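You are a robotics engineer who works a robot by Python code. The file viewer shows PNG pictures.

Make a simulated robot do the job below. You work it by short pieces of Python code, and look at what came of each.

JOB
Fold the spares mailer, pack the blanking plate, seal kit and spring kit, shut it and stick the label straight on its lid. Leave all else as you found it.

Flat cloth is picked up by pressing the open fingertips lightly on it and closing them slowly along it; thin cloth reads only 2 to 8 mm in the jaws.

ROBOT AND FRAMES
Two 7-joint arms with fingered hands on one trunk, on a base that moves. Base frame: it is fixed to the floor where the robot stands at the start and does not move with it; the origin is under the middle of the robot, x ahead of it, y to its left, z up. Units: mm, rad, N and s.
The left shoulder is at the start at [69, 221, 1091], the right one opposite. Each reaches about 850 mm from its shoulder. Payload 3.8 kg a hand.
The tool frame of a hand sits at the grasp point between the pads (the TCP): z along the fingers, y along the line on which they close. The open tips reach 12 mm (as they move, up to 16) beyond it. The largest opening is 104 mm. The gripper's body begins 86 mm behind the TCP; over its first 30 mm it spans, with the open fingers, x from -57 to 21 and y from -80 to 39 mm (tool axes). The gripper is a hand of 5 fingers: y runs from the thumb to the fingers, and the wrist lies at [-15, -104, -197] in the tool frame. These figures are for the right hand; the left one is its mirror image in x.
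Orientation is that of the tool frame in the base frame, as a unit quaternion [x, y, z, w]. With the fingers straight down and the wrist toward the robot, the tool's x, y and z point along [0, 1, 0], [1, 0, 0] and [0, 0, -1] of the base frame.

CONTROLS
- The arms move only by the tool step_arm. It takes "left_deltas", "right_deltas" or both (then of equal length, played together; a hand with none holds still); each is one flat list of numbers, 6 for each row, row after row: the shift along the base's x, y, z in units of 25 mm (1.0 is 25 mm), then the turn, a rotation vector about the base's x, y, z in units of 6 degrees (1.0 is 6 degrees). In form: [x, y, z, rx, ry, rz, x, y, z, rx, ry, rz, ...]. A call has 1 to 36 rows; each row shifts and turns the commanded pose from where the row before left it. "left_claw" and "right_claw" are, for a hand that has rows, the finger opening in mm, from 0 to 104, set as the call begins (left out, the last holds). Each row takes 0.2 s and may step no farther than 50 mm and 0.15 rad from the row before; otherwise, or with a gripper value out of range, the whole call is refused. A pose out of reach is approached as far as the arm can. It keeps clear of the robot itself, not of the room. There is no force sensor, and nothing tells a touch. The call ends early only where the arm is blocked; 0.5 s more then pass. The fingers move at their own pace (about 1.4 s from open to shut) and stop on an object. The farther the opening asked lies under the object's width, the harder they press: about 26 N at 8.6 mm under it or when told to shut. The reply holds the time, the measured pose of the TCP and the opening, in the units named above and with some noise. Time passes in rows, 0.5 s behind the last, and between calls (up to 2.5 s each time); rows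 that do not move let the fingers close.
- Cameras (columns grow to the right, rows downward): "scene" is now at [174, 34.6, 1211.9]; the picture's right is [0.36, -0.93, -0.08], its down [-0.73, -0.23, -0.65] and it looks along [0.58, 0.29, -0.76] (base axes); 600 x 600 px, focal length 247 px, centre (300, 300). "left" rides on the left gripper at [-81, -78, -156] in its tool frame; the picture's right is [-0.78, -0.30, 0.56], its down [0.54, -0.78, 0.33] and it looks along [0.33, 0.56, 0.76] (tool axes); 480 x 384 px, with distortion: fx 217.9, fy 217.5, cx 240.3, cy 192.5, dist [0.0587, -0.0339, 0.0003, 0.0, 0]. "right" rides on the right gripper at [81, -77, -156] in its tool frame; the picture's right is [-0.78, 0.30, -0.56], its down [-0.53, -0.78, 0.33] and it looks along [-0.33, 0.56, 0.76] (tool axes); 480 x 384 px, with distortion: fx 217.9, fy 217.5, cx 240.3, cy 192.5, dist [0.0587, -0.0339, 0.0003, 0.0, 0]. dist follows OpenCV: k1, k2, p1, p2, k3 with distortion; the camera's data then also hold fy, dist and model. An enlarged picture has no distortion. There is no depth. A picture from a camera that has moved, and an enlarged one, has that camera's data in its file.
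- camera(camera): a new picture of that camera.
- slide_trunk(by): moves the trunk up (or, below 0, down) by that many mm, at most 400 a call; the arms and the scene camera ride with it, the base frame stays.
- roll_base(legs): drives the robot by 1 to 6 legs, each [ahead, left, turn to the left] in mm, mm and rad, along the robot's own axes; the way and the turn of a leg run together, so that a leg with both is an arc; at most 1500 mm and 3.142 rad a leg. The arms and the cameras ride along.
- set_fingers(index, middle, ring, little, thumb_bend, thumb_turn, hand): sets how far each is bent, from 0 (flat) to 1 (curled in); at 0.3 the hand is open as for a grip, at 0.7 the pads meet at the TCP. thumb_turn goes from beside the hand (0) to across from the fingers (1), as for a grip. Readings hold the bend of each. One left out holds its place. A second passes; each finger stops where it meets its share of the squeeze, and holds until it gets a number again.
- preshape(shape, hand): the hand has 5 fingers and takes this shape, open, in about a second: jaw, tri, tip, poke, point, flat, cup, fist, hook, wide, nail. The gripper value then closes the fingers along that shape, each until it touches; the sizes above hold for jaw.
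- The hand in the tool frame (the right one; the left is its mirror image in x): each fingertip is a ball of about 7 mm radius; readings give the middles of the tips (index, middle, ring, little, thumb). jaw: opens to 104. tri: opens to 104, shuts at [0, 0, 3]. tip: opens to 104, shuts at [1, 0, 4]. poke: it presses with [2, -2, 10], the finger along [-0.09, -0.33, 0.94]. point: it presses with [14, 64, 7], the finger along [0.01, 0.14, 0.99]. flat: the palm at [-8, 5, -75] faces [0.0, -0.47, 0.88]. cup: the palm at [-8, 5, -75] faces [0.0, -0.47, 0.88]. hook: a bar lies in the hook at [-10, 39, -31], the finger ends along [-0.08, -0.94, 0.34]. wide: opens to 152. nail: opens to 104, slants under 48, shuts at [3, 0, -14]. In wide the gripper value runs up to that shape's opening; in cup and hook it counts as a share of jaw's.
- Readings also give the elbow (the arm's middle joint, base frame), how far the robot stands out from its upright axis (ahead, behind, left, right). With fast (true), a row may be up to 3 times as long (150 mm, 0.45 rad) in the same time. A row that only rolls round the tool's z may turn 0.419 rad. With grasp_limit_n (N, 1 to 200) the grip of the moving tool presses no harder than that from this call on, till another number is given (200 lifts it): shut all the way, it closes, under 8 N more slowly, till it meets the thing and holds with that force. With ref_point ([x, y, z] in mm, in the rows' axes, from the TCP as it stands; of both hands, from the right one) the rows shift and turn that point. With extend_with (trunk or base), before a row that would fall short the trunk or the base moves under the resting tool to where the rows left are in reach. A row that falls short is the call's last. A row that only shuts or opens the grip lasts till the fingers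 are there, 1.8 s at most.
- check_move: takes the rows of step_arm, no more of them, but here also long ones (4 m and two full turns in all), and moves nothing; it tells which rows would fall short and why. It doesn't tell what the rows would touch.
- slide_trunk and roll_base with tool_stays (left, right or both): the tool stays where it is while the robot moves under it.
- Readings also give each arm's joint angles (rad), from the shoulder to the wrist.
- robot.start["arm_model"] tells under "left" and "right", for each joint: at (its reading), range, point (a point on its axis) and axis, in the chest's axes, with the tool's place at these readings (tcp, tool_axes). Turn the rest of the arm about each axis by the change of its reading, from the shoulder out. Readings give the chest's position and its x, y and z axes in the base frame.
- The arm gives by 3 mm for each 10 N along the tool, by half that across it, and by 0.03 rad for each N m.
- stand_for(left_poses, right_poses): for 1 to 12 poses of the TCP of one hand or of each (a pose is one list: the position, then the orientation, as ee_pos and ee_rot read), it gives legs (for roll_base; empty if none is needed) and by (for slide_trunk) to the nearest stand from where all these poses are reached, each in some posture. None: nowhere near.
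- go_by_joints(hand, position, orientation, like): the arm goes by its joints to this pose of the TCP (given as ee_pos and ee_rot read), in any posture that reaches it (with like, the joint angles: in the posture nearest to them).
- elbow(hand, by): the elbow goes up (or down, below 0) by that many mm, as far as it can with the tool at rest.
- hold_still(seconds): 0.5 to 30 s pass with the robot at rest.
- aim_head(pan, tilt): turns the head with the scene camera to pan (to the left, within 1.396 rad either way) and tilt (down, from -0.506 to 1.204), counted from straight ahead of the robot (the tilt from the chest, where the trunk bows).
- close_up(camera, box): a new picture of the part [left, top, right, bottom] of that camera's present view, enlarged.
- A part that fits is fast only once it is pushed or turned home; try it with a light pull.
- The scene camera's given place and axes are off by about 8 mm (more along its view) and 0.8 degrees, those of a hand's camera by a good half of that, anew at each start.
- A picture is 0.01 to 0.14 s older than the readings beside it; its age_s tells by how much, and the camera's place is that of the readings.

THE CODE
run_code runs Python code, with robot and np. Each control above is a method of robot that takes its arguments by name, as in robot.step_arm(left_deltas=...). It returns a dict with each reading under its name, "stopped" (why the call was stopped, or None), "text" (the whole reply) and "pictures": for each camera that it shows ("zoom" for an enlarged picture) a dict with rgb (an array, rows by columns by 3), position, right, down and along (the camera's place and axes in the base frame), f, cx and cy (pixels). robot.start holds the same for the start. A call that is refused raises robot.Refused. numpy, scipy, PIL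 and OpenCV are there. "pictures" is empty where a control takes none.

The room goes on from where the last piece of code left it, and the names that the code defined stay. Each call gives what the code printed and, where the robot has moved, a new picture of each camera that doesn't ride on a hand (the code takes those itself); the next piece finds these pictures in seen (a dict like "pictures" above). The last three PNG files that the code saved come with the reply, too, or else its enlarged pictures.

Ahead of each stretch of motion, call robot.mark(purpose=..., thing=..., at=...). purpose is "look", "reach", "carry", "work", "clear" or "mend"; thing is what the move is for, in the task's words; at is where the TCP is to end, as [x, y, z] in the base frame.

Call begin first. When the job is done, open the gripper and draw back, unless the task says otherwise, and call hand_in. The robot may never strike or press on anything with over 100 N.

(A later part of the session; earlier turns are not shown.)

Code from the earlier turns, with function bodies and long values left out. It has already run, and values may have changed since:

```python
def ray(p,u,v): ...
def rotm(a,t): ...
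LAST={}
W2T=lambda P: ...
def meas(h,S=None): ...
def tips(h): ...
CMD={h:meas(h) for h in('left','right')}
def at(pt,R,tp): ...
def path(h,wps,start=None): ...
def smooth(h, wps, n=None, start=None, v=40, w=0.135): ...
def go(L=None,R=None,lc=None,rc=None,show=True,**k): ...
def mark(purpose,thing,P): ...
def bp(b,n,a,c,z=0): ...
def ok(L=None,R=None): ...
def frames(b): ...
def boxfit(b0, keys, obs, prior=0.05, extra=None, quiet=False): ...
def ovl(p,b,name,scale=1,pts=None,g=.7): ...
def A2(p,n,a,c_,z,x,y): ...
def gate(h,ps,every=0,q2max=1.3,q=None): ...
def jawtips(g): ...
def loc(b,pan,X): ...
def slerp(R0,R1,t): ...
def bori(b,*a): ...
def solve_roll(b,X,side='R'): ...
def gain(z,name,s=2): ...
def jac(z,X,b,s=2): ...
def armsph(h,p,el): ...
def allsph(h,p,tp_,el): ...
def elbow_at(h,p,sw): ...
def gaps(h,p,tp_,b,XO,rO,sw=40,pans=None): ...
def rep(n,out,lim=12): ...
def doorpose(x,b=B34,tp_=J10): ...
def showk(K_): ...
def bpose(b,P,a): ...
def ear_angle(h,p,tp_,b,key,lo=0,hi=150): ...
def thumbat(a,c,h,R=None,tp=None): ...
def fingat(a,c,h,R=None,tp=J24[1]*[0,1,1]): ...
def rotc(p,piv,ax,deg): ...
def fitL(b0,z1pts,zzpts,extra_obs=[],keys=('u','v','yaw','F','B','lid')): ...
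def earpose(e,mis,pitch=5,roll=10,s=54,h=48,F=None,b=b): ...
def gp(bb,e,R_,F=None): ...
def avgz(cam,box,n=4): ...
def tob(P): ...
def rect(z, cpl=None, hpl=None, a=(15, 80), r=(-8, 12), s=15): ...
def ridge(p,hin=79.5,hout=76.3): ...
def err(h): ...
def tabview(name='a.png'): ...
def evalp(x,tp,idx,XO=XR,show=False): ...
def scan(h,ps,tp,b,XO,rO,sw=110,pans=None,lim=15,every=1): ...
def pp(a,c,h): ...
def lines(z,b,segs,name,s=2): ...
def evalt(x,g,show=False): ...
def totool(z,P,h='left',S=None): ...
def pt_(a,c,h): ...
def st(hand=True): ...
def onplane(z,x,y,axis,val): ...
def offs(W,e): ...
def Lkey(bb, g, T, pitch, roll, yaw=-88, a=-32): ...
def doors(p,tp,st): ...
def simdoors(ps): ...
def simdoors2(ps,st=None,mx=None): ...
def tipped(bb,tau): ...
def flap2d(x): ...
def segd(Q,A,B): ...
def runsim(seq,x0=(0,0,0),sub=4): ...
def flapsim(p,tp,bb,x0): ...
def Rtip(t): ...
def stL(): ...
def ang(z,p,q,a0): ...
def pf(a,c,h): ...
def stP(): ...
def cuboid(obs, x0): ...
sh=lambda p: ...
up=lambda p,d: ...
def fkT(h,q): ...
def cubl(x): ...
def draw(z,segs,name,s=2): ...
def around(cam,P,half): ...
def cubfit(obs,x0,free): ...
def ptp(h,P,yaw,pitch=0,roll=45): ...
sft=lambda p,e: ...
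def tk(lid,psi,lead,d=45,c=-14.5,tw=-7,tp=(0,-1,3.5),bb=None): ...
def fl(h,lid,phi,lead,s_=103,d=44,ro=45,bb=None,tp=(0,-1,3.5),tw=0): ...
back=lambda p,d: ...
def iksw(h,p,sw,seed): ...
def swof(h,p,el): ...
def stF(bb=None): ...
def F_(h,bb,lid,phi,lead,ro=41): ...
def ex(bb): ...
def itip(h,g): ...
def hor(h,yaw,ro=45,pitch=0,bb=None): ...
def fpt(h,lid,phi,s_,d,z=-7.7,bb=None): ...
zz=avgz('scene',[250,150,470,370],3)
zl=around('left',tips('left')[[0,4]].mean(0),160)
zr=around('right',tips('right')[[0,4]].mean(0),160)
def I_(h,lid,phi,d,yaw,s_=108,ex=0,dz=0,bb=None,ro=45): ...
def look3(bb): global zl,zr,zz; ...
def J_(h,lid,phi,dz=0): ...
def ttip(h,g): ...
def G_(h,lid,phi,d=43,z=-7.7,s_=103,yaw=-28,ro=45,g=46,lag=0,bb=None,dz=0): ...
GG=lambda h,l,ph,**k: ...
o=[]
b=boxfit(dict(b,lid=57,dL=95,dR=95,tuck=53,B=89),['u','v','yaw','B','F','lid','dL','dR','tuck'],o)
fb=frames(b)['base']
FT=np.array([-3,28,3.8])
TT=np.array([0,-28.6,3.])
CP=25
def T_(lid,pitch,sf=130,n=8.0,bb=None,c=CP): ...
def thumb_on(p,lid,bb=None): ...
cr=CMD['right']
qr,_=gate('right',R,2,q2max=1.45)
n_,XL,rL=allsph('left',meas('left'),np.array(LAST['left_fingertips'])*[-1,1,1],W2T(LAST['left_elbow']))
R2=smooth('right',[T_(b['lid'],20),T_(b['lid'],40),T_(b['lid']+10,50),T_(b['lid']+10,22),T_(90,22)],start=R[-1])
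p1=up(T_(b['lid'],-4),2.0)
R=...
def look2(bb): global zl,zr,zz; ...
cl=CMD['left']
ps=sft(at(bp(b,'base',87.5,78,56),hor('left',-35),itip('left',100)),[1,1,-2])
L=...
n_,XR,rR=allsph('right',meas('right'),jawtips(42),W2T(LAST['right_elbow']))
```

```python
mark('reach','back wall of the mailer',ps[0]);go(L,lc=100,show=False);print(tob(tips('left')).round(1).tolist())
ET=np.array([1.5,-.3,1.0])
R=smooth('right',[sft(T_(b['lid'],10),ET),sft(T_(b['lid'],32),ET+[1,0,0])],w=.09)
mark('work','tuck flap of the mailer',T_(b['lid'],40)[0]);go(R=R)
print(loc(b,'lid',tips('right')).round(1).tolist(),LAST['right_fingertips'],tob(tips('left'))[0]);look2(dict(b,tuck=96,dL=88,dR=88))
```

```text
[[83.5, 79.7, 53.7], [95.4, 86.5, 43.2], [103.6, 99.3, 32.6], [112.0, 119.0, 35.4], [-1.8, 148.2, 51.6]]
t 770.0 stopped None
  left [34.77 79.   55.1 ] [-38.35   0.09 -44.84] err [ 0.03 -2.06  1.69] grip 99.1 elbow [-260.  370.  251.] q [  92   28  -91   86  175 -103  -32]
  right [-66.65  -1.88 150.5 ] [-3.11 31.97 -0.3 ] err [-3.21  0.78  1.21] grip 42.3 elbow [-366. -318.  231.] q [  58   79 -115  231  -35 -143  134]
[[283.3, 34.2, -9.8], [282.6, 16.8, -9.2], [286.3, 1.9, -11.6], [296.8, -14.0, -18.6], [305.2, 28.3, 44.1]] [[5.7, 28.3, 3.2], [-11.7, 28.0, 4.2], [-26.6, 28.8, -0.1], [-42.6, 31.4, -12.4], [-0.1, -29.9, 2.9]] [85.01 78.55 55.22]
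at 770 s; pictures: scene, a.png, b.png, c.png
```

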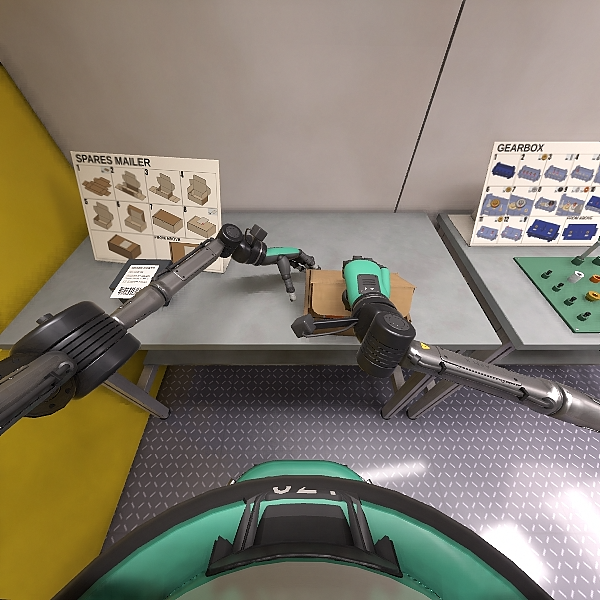

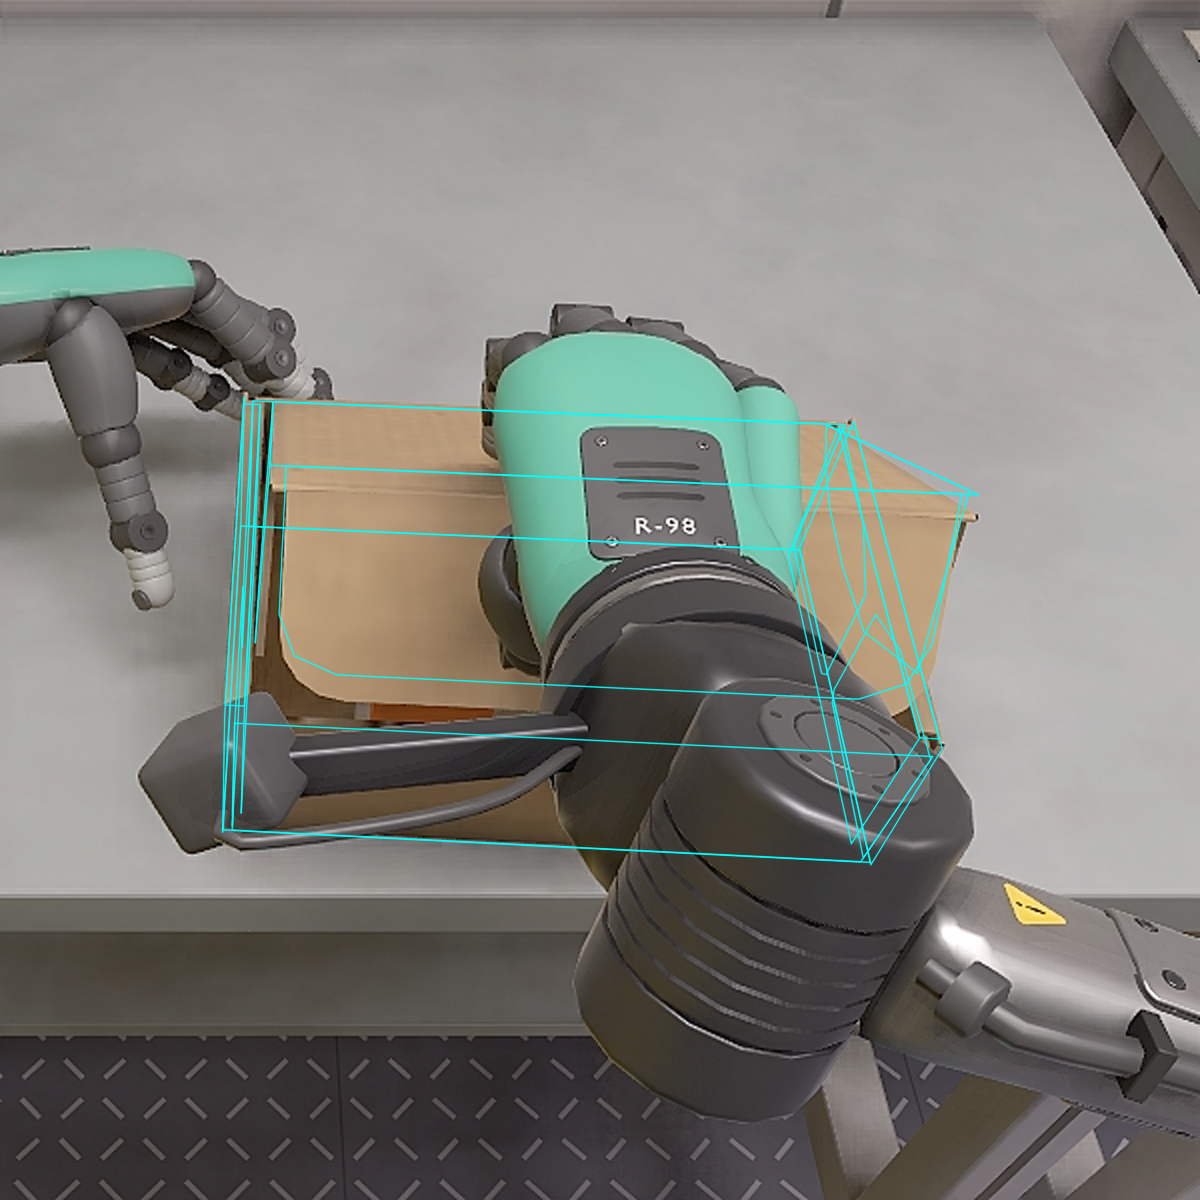

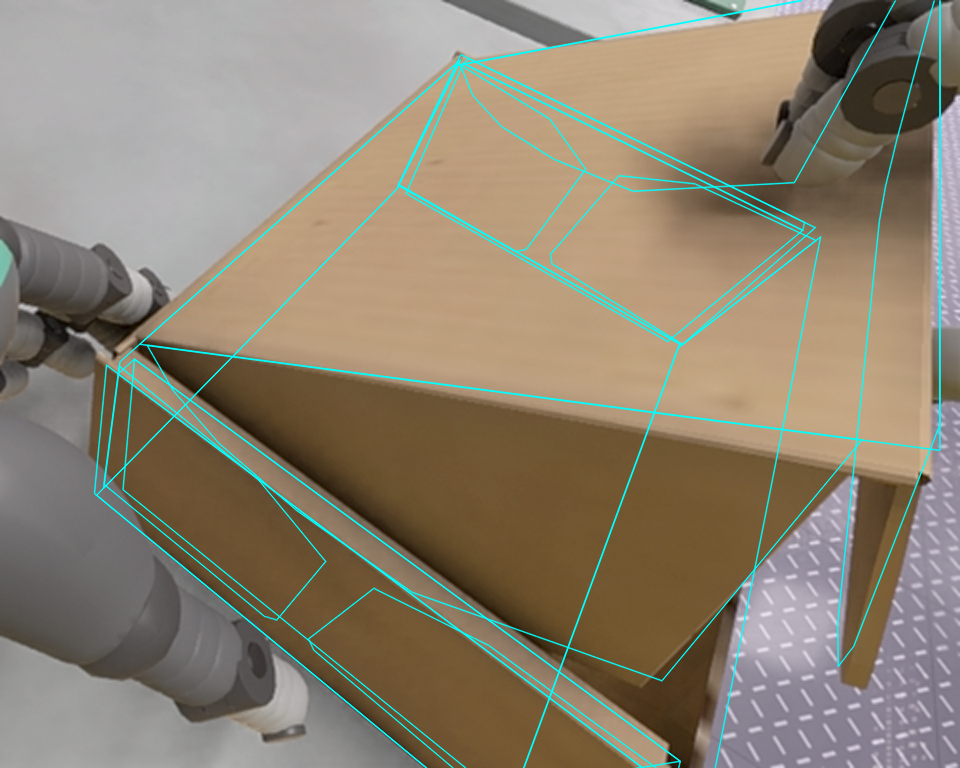

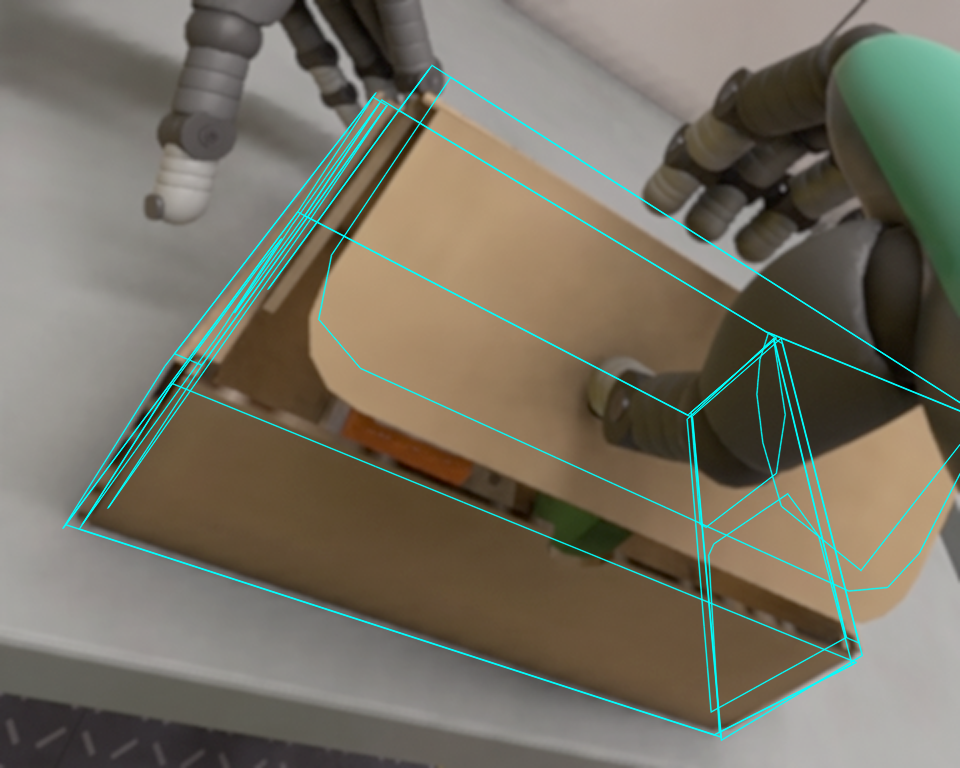

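```python
def ext(bb): return np.array([(loc(bb,'tuck',tips('right')[4])[0,2]+8.6)*2])
o=[]
A2(zz,'lid',299,107.5,-1,272,487);A2(zz,'lid',299,-107.5,-1,975,517);A2(zz,'oL',-77,119,-1.3,224,830);A2(zz,'oR',-77,-194.5,0,943,746);A2(zz,'tuck',368,83,-1.3,330,701)
A2(zl,'lid',299,107.5,0,926,478);A2(zl,'tuck',348,102.5,0,860,660);A2(zl,'dL',268,173.5,0,640,686);A2(zl,'B',151,115.5,0,113,350);A2(zl,'B',151,-115.5,0,458,56)
A2(zr,'lid',299,107.5,0,427,95);A2(zr,'oL',-77,119,-1.3,72,520);A2(zr,'oR',-77,-119,-1.3,724,736);A2(zr,'F',-151,115.5,0,182,378);A2(zr,'F',-151,-115.5,0,856,657);A2(zr,'tuck',368,83,-1.3,352,407)
b=boxfit(dict(b,lid=58,tuck=87,dL=88,dR=88),['u','v','yaw','B','F','lid','tuck'],o,extra=ext);fb=frames(b)['base'];Mi=np.linalg.inv(fb)
ovl(zl,b,'b.png',2);ovl(zr,b,'c.png',2)
def tuckrep(bb): print('tip outer',tob(bp(bb,'tuck',368,0,-1.35))[0].round(1),'F inner top',tob(bp(bb,'F',-151,0,1.35))[0].round(1),'hinge',tob(bp(bb,'lid',151,0,0))[0].round(1),'thumb',loc(bb,'tuck',tips('right')[4])[0].round(1),'fingers',loc(bb,'lid',tips('right')[:2]).round(1).tolist())
tuckrep(b)
for ps_ in(98,101,104):
    for l in(58,62,66): print(ps_,l,tob(bp(dict(b,lid=l,tuck=ps_),'tuck',368,0,-1.35))[0].round(1),tob(bp(dict(b,lid=l,tuck=ps_),'tuck',299+38,0,-8.6))[0].round(1))
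```

```text
{'u': -15.2, 'v': -34.9, 'yaw': -3.3, 'B': 91.5, 'F': 87.1, 'lid': 55.1, 'tuck': 90.7}
res [1.8 2.8 1.5 1.6 5.3 2.3 4.  2.2 5.4 1.7 3.  1.1 1.1 1.2 0.9 2.3]
tip outer [-88.   -0.   99.1] F inner top [-78.4  -0.   75. ] hinge [74. -0. 75.] thumb [335.5  29.8  -9.3] fingers [[283.3, 35.8, -16.1], [282.5, 18.4, -15.5]]
98 58 [-81.2   0.   86.8] [-76.    0.  118.2]
98 62 [-81.6  -0.   76. ] [-78.7   0.  107.7]
98 66 [-81.3  -0.   65.1] [-80.6  -0.   96.9]
101 58 [-77.8  -0.   85.5] [-74.3   0.  117.1]
101 62 [-78.2  -0.   74.8] [-76.9  -0.  106.7]
101 66 [-77.8  -0.   64.2] [-78.7  -0.   96.1]
104 58 [-74.4   0.   84.3] [-72.5   0.  116.1]
104 62 [-74.7  -0.   73.9] [-75.1   0.  105.7]
104 66 [-74.2  -0.   63.5] [-76.8  -0.   95.3]
at 770 s; pictures: b.png, c.png
```

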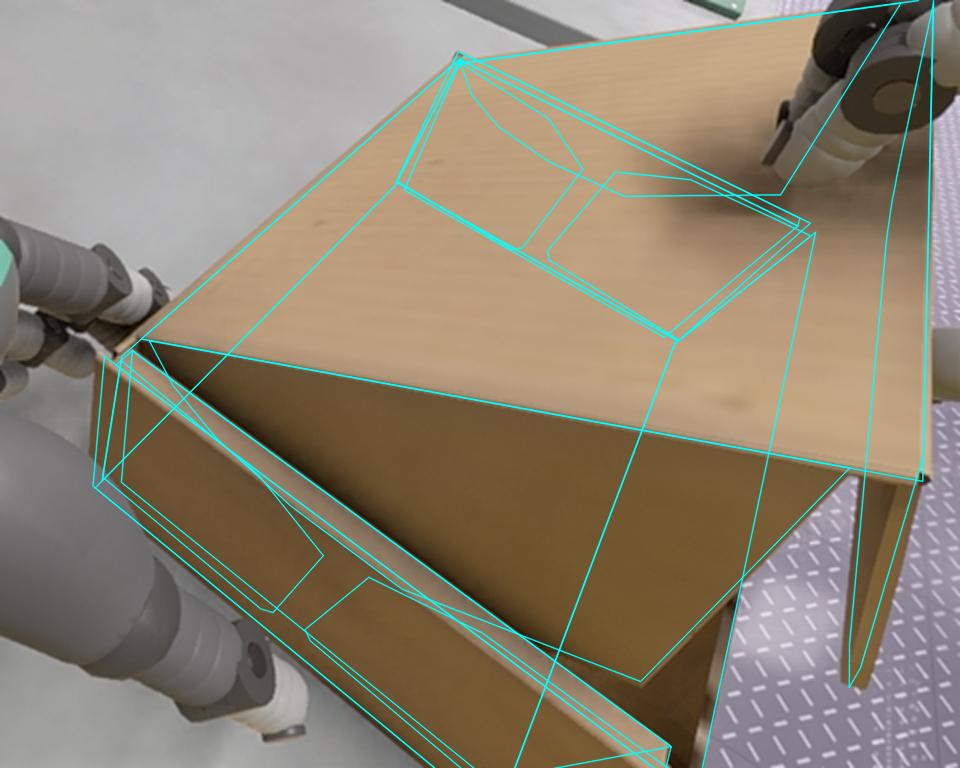

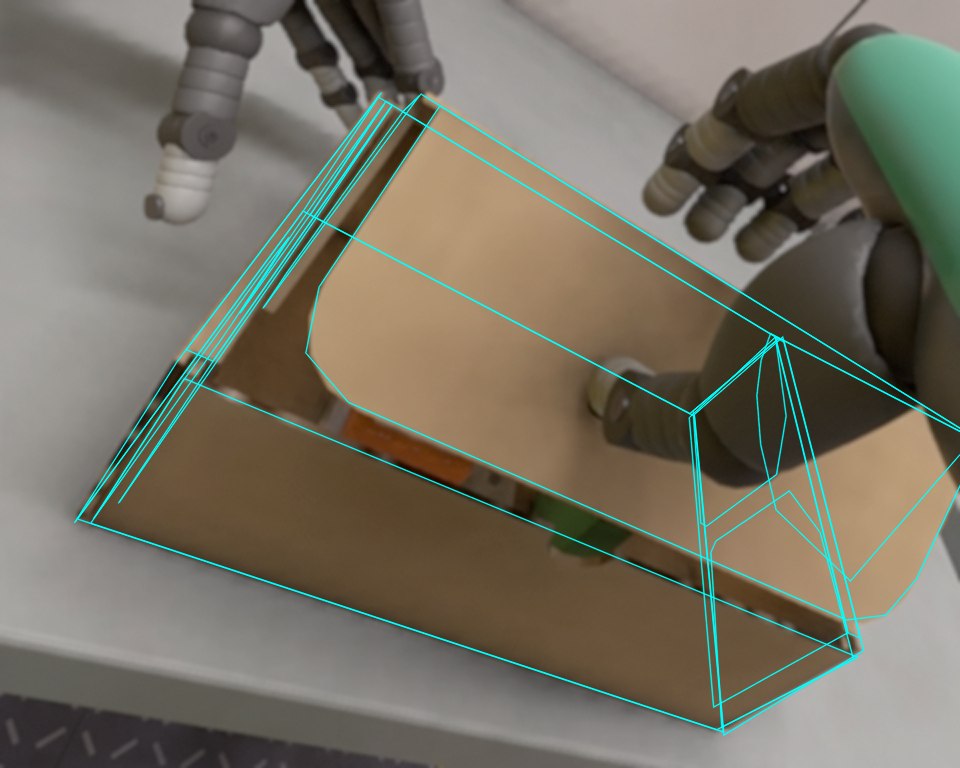

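```python
th=tips('right')[4];tg=bp(dict(b,lid=56,tuck=106),'tuck',299+37.5,29.8,-8.8);d_=tg-th+[2,0,-.7];print(tob(th),d_)
cr=CMD['right'];go(R=path('right',[(cr[0]+d_,cr[1],3)]));print(tob(tips('right')[4]),tob(tips('left'))[0]);bb=dict(b,lid=56,tuck=105);tuckrep(bb);look2(bb)
```

```text
[[-77.08  29.81 130.71]] [  9.17  -0.42 -10.4 ]
t 771.2 stopped None
  left [35.98 80.06 53.9 ] [-38.35   0.09 -44.84] err [ 1.24 -1.    0.49] grip 97.8 elbow [-260.  370.  251.] q [  92   28  -91   86  175 -103  -32]
  right [-56.74  -3.8  139.4 ] [-3.32 31.78 -0.22] err [-2.47 -0.72  0.51] grip 42.3 elbow [-370. -313.  231.] q [  58   79 -114  227  -35 -140  136]
[[-66.04  28.65 120.01]] [87.45 79.4  53.67]
tip outer [-72.8   0.   89.1] F inner top [-78.4  -0.   75. ] hinge [74. -0. 75.] thumb [336.4  28.7  -4.2] fingers [[268.5, 34.3, -14.2], [267.8, 16.9, -13.5]]
at 771 s; pictures: scene, a.png, b.png, c.png
```

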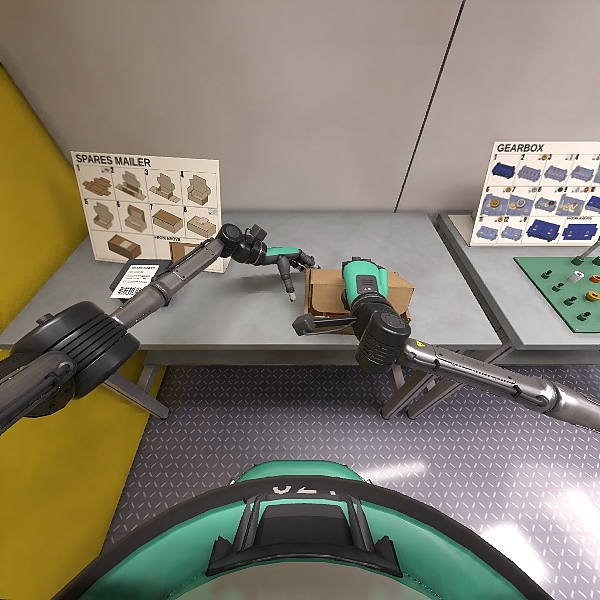

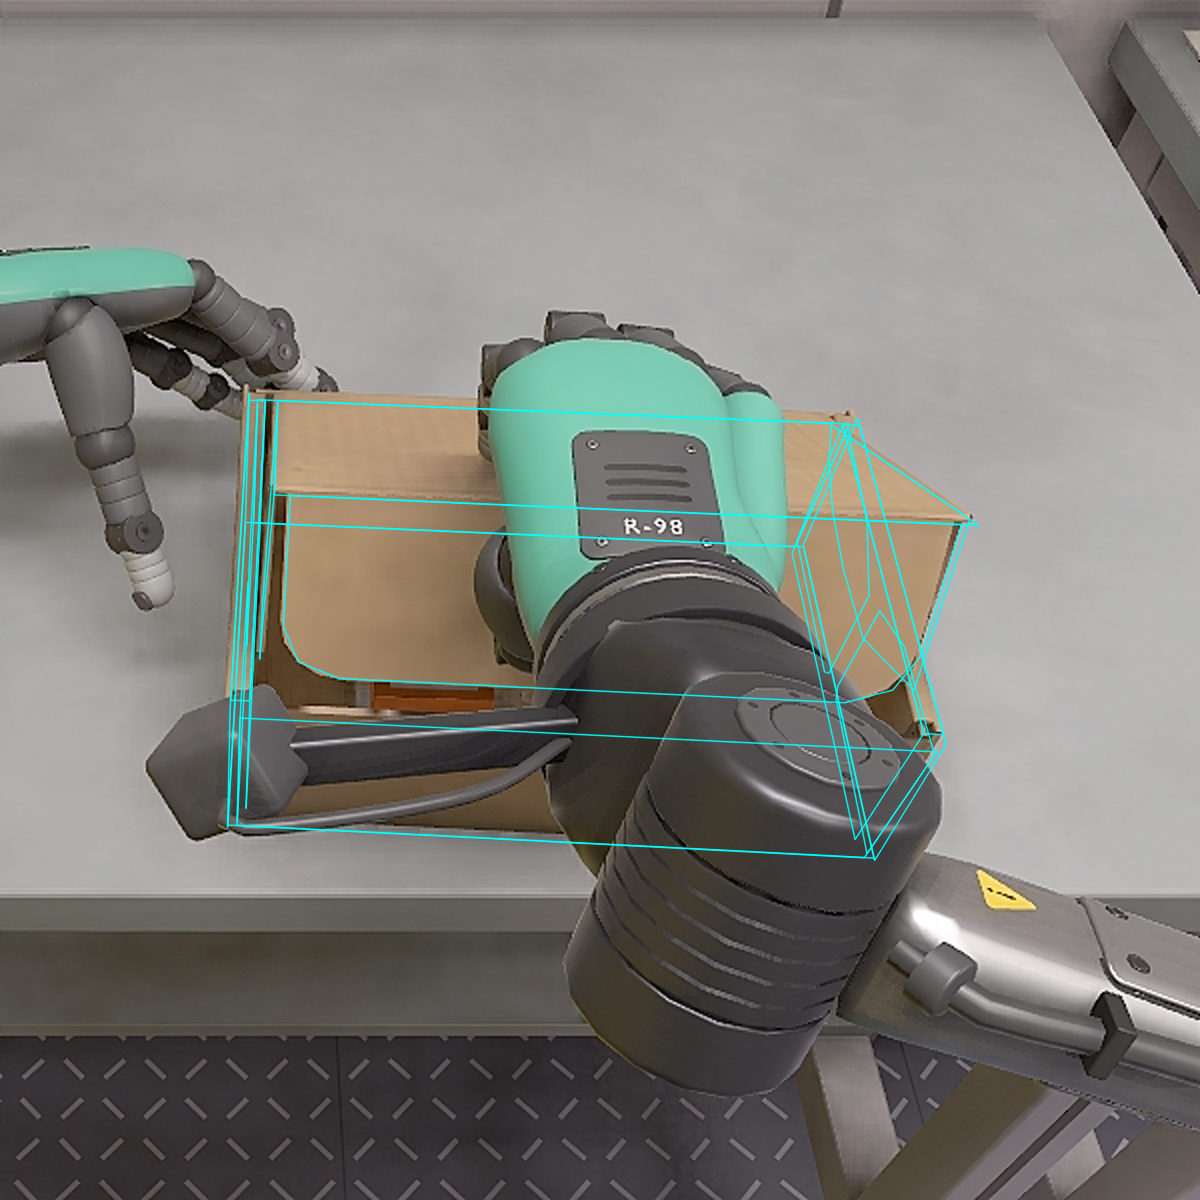

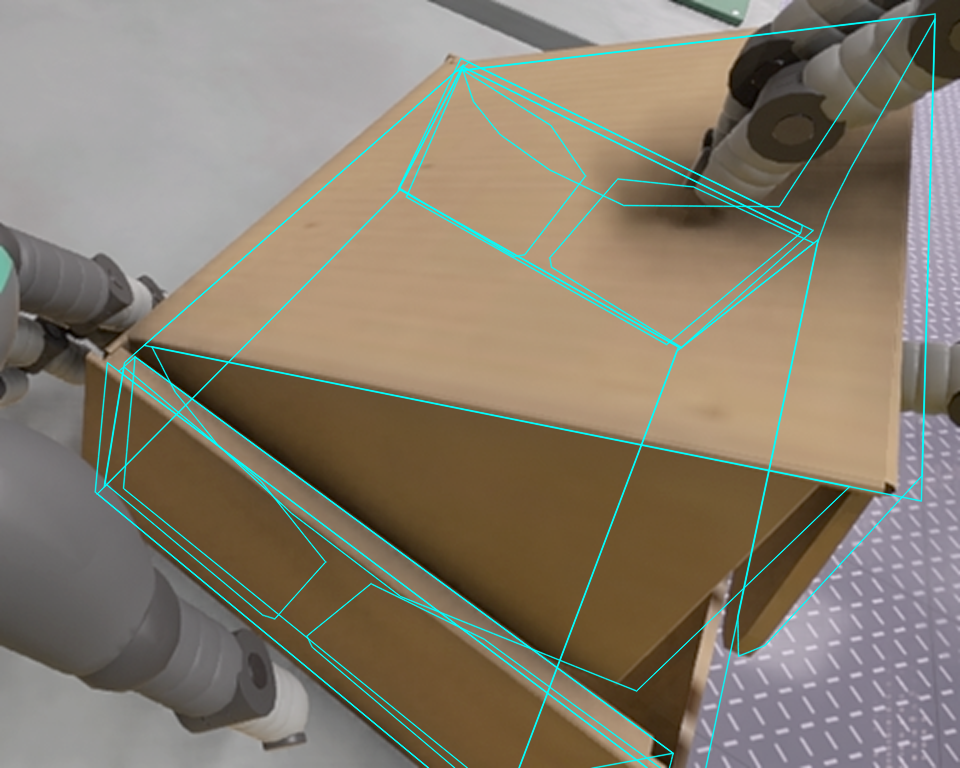

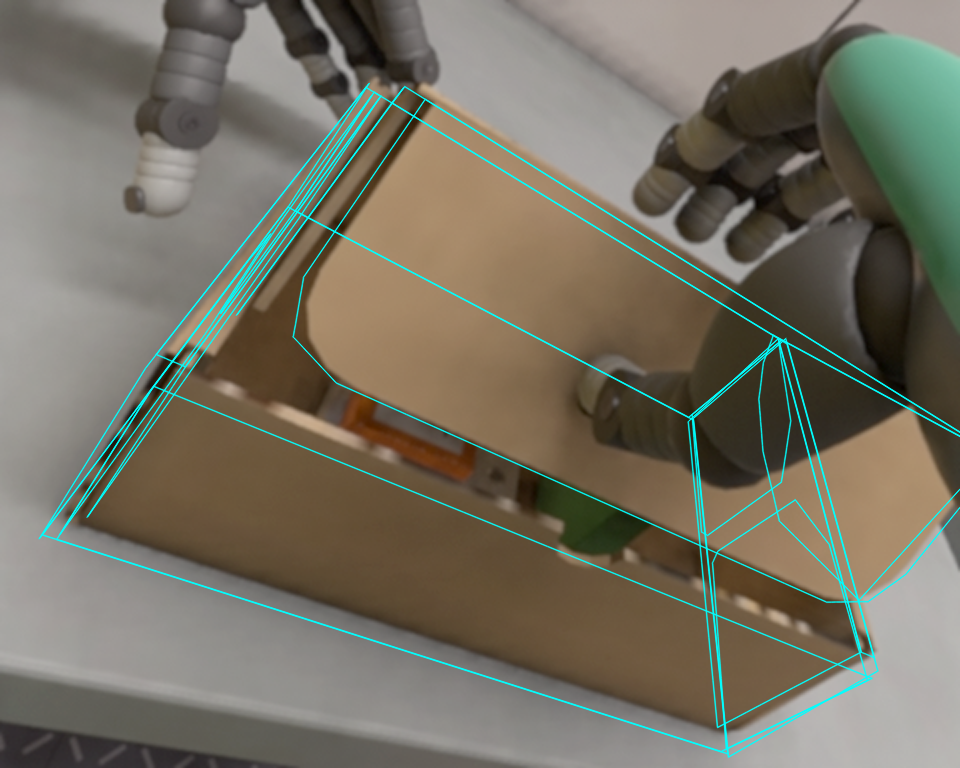

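```python
o=[]
A2(zz,'lid',299,107.5,-1,274,490);A2(zz,'lid',299,-107.5,-1,970,517);A2(zz,'oR',-77,-194.5,0,936,727);A2(zz,'tuck',368,83,-1.3,340,680);A2(zz,'B',151,115.5,0,250,390);A2(zz,'B',151,-115.5,0,846,413)
A2(zl,'lid',299,107.5,0,889,488);A2(zl,'B',151,115.5,0,105,353);A2(zl,'B',151,-115.5,0,450,60);A2(zl,'tuck',362,97,0,737,650)
A2(zr,'lid',299,107.5,0,424,88);A2(zr,'oL',-77,119,-1.3,68,512);A2(zr,'oR',-77,-119,-1.3,726,728);A2(zr,'F',-151,115.5,0,178,368);A2(zr,'F',-151,-115.5,0,868,652);A2(zr,'tuck',368,83,-1.3,350,388)
b1=boxfit(dict(b,lid=57,tuck=103),['u','v','yaw','tilt','B','F','lid','tuck'],o,extra=ext);fb=frames(b1)['base'];Mi=np.linalg.inv(fb)
tuckrep(b1);print(tob(np.array([W2T(zl['position'])])))
z4=around('left',bp(b1,'base',-76,90,85),60);ovl(z4,b1,'b.png',2);gain(z4,'a.png');ovl(zr,b1,'c.png',2)
```

```text
{'u': -6.2, 'v': -35.9, 'yaw': -2.8, 'tilt': -0.6, 'B': 94.2, 'F': 86.9, 'lid': 53.4, 'tuck': 101.8}
res [2.2 3.9 3.4 1.6 4.2 0.4 1.6 4.3 0.6 1.1 7.3 4.5 0.7 1.6 2.6 5.1]
tip outer [-79.9   0.   90.2] F inner top [-78.7   0.   75. ] hinge [70.5  0.  74.8] thumb [336.5  29.8  -6.6] fingers [[272.4, 35.1, -13.1], [271.8, 17.7, -12.4]]
[[  4.3  206.74 225.72]]
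at 771 s; pictures: b.png, a.png, c.png
```

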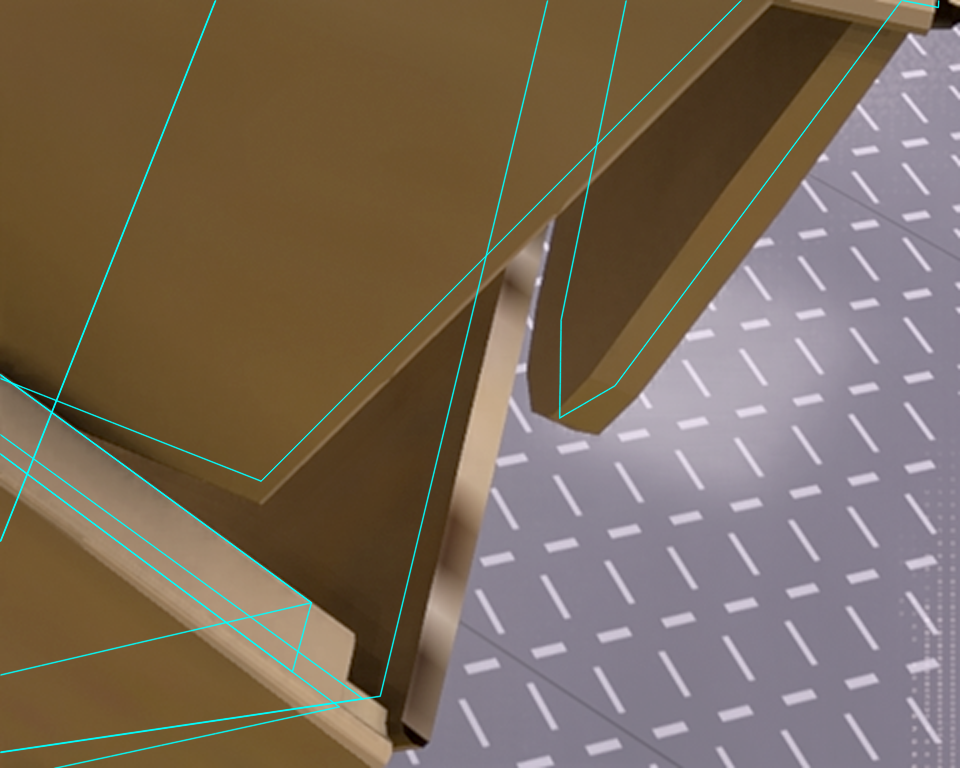

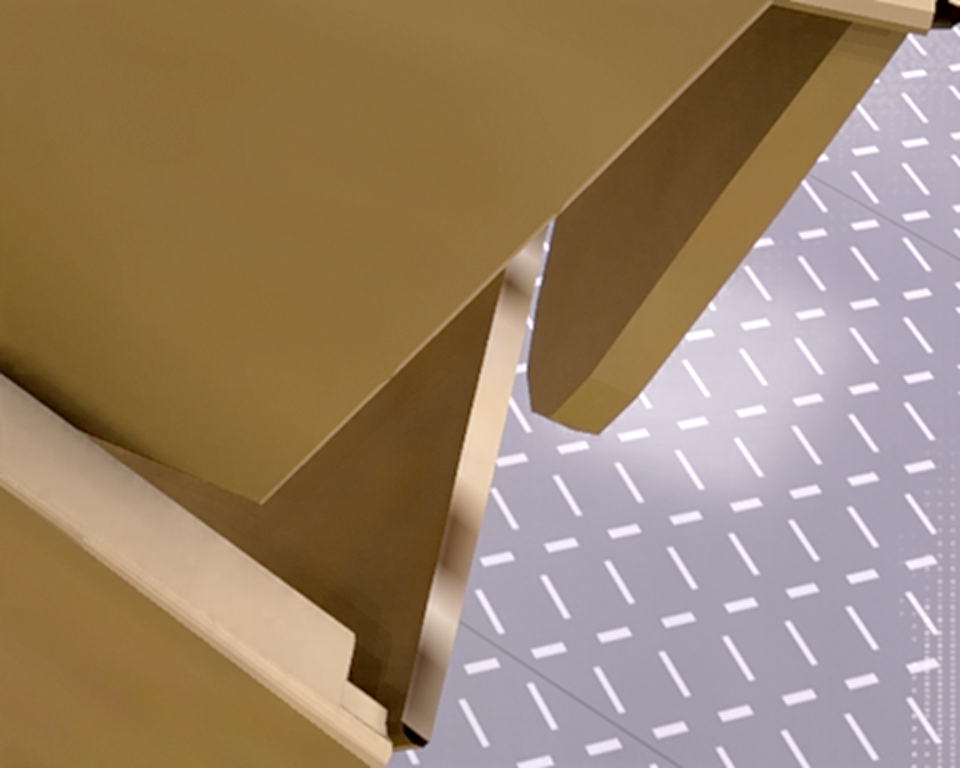

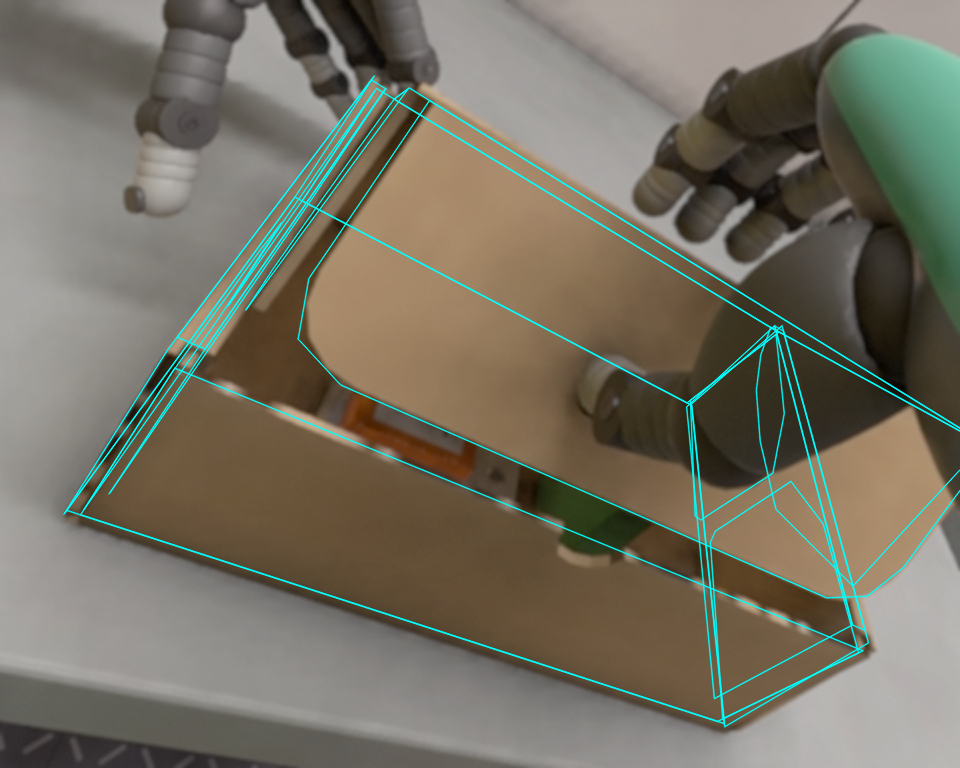

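```python
def plane_of(z,p,q):
    o1,d1=ray(z,p[0]/2,p[1]/2);_,d2=ray(z,q[0]/2,q[1]/2);P=tob(W2T(o1))[0];D=[tob(W2T(o1+d*100))[0]-P for d in(d1,d2)];n=np.cross(*D);return n/np.linalg.norm(n),P
def meet(A_,B_,c):
    M=np.array([[A_[0][0],A_[0][2]],[B_[0][0],B_[0][2]]]);r_=[A_[0]@A_[1]-A_[0][1]*c,B_[0]@B_[1]-B_[0][1]*c];return np.linalg.solve(M,r_).round(1)
z5=around('right',bp(b1,'base',-76,40,82),70);gain(z5,'c.png')
pT=plane_of(z4,(528,375),(556,217));pF=plane_of(z4,(405,722),(507,265))
rT=plane_of(zr,(350,388),(826,598));rF=plane_of(zr,(212,378),(810,622))
for c in(70,30): print(c,'tuck tip',meet(pT,rT,c),'F inner top',meet(pF,rF,c))
print(tob(W2T(zr['position'])))
```

```text
70 tuck tip [-77.3  88.4] F inner top [-80.5  77.6]
30 tuck tip [-76.8  87.6] F inner top [-80.3  77.6]
[[-197.88  110.35  236.05]]
at 771 s; pictures: c.png
```

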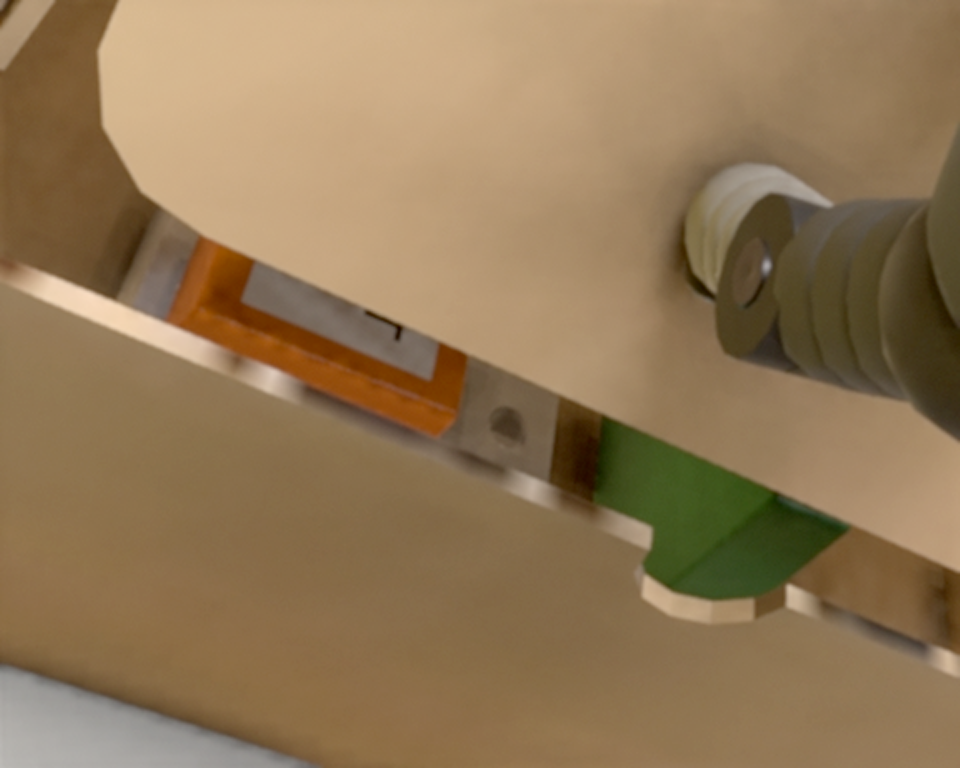

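```python
b=dict(b,u=-11,v=-35,yaw=-2.9,B=90.5,lid=57,tuck=102);fb=frames(b)['base'];Mi=np.linalg.inv(fb)
Hn=bp(b,'lid',151,0,0);axc=fb[:3,1]
def aboutH(p,deg,turn=1.):
    Rr=rotm(-axc,np.radians(deg));ft=p[0]+p[1]@FT;Rn=rotm(-axc,np.radians(deg*turn))@p[1];return at(Hn+Rr@(ft-Hn),Rn,FT)
cr=CMD['right'];pa=(cr[0]+fb[:3,:3]@np.array([4.3,0,-1.3]),cr[1])
go(R=path('right',[(*pa,1),(*aboutH(pa,3.5),2)]));print(tob(tips('right')[4]),tob(tips('left'))[0])
z4=around('left',bp(b,'base',-76,90,85),60);gain(z4,'a.png');z5=around('right',bp(b,'base',-76,0,82),110);gain(z5,'c.png')
```

```text
t 772.3 stopped None
  left [35.15 79.82 55.5 ] [-38.18   0.09 -44.76] err [ 0.41 -1.24  2.09] grip 97.5 elbow [-260.  370.  251.] q [  93   28  -91   86  175 -103  -32]
  right [-55.56  -3.14 131.1 ] [-3.41 35.51  0.07] err [-2.08 -0.02  0.7 ] grip 41.7 elbow [-371. -315.  225.] q [  55   79 -118  224  -48 -136  142]
[[-68.17  28.96 110.92]] [82.52 79.06 56.54]
at 772 s; pictures: scene, a.png, c.png
```

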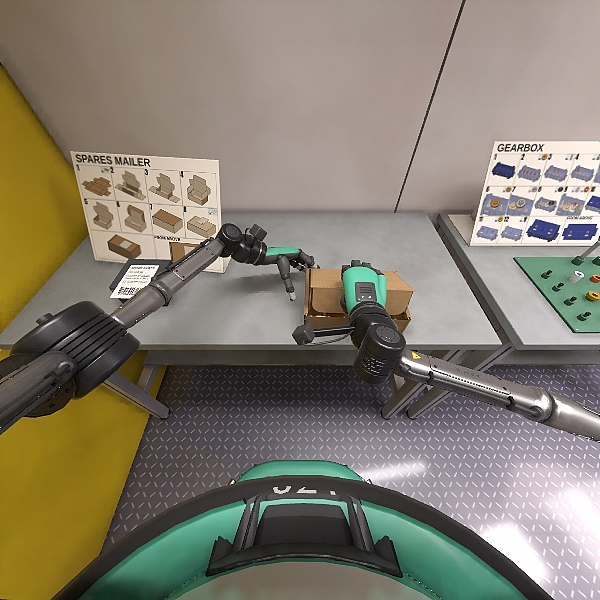

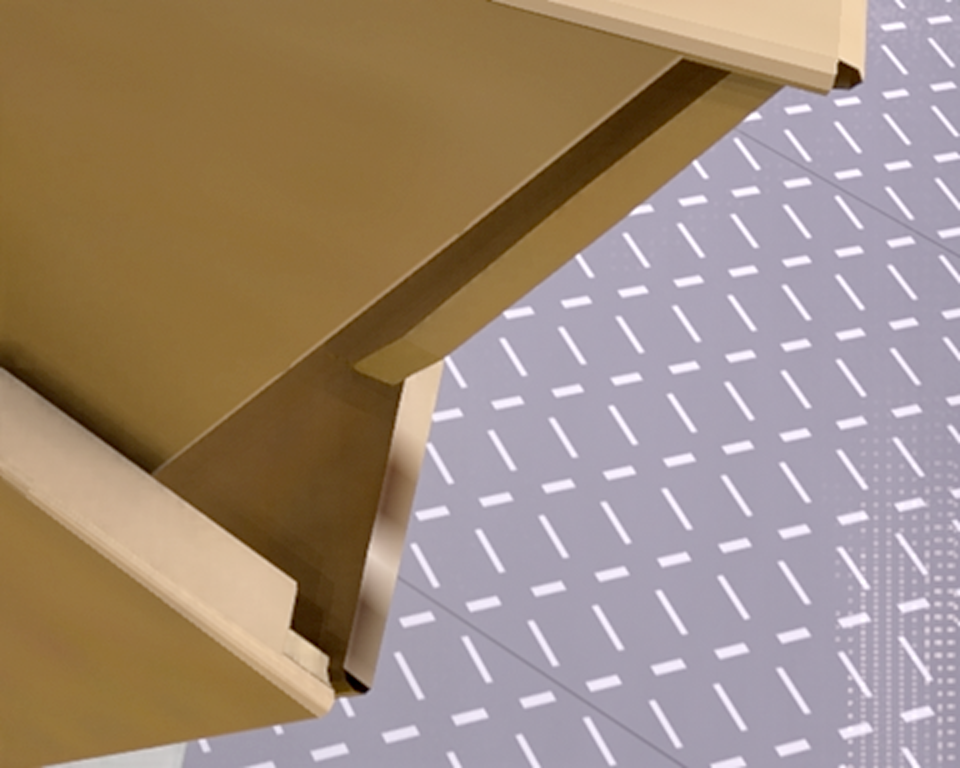

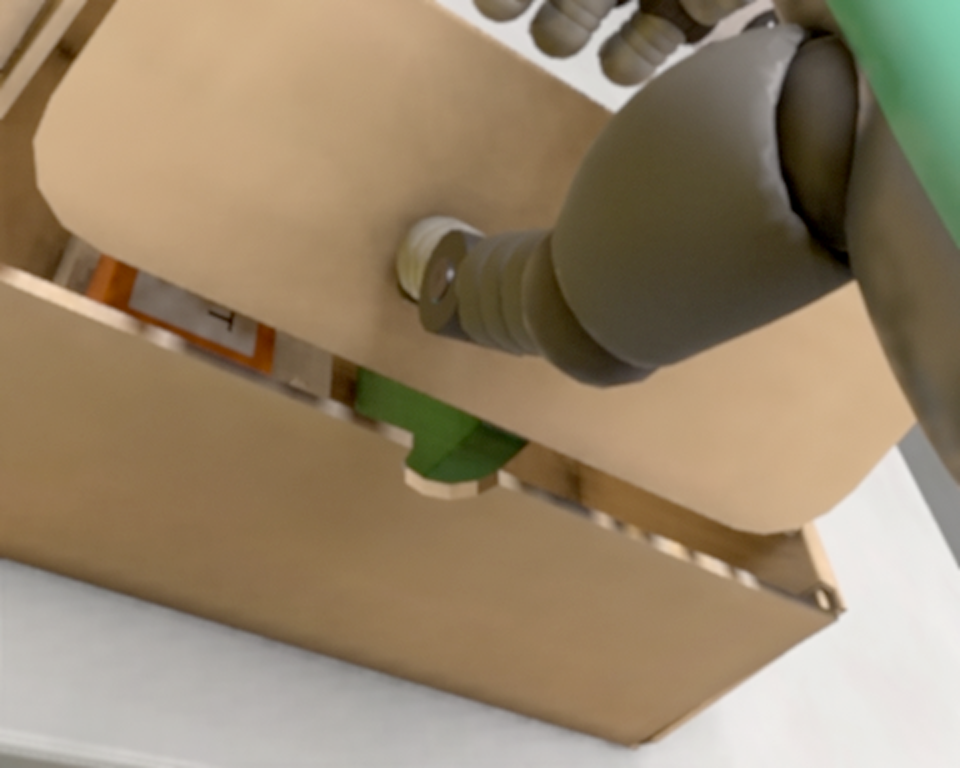

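```python
cr=CMD['right'];p1=aboutH(cr,5.5);p2=aboutH(p1,3,0)
mark('work','lid of the mailer',p2[0]);go(R=path('right',[(*p1,2),(*p2,1)]));print(tob(tips('right')).round(1).tolist(),tob(tips('left'))[0])
z4=around('left',bp(b,'base',-76,90,85),80);gain(z4,'a.png');z5=around('right',bp(b,'base',-76,0,82),130);gain(z5,'c.png')
```

```text
t 773.4 stopped None
  left [35.25 80.1  55.2 ] [-38.03   0.03 -44.77] err [ 0.51 -0.96  1.79] grip 97.5 elbow [-260.  370.  251.] q [  92   28  -91   86  175 -103  -32]
  right [-61.61  -3.82 113.9 ] [-3.26 40.95 -0.12] err [-0.64 -1.08  0.52] grip 42.5 elbow [-385. -316.  217.] q [  49   79 -123  220  -68 -133  152]
[[-28.6, 34.1, 128.5], [-27.1, 17.8, 127.7], [-30.6, 1.8, 131.4], [-36.9, -14.1, 142.4], [-72.0, 29.4, 91.1]] [81.89 80.03 54.2 ]
at 773 s; pictures: scene, a.png, c.png
```

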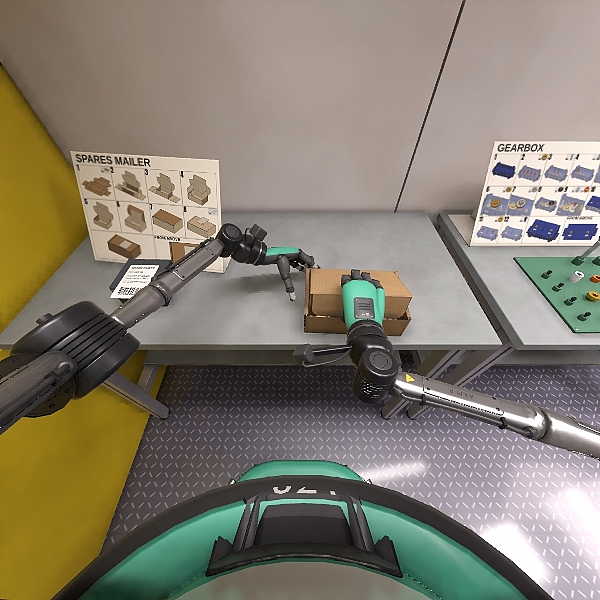

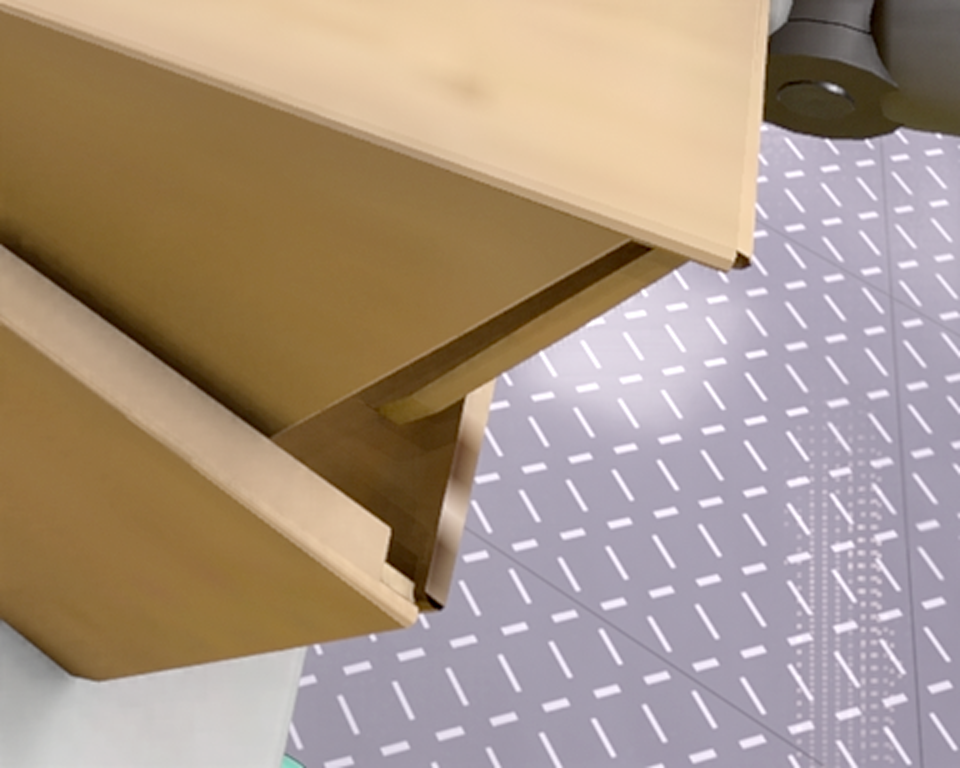

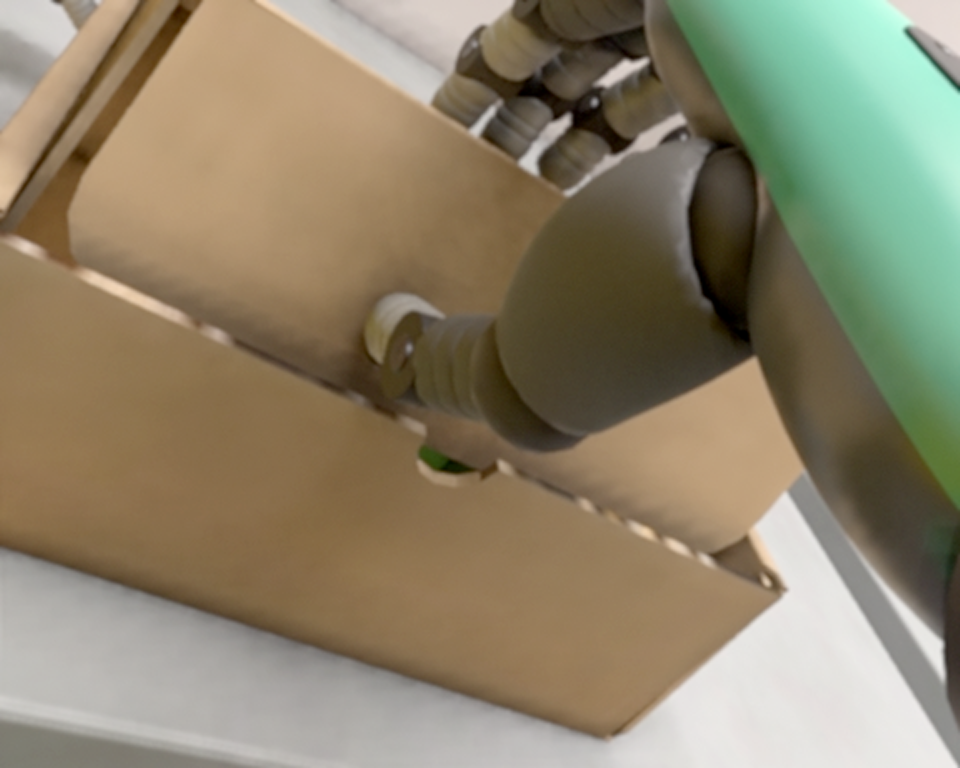

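```python
cr=CMD['right'];e_=cr[0]-meas('right')[0]
Q=lambda l,pt,sf,n:sft(T_(l,pt,sf=sf,n=n),e_)
print(loc(dict(b,lid=67),'lid',tips('right')[:2]))
R=smooth('right',[Q(67.3,30,118,8.3),Q(69,19,121,8.8),Q(79,19,126,9),Q(88.5,21,128,9)],v=10,w=.1)
for p in R: print(tob(p[0]-e_+p[1]@TT)[0].round(),end=' ')
mark('work','lid of the mailer',R[-1][0]);go(R=R);print(tob(tips('right')).round(1).tolist(),tob(tips('left'))[0])
look2(dict(b,lid=88.5,tuck=90))
```

```text
[[267.52  34.13  -9.67]
 [265.81  17.81  -9.51]]
[-76.  28.  95.] [-80.  28.  99.] [-84.  28. 104.] [-88.  28. 107.] [-93.  28. 104.] [-98.  28.  95.] [-102.   28.   86.] [-104.   28.   76.] [-106.   28.   67.] t 775.7 stopped None
  left [35.69 79.84 54.7 ] [-38.36   0.06 -44.69] err [ 0.95 -1.21  1.29] grip 96.8 elbow [-256.  374.  247.] q [  92   28  -91   87  175 -103  -32]
  right [-90.21  -1.52  81.3 ] [-2.67 21.37 -0.26] err [-1.38  0.4   0.58] grip 41.8 elbow [-376. -314.  223.] q [  53   79 -118  225  -24 -140  136]
[[-53.3, 35.2, 87.1], [-53.2, 18.4, 86.9], [-54.0, 2.9, 90.5], [-56.0, -13.0, 103.0], [-106.1, 29.3, 66.9]] [83.79 78.8  55.35]
at 776 s; pictures: scene, a.png, b.png, c.png
```

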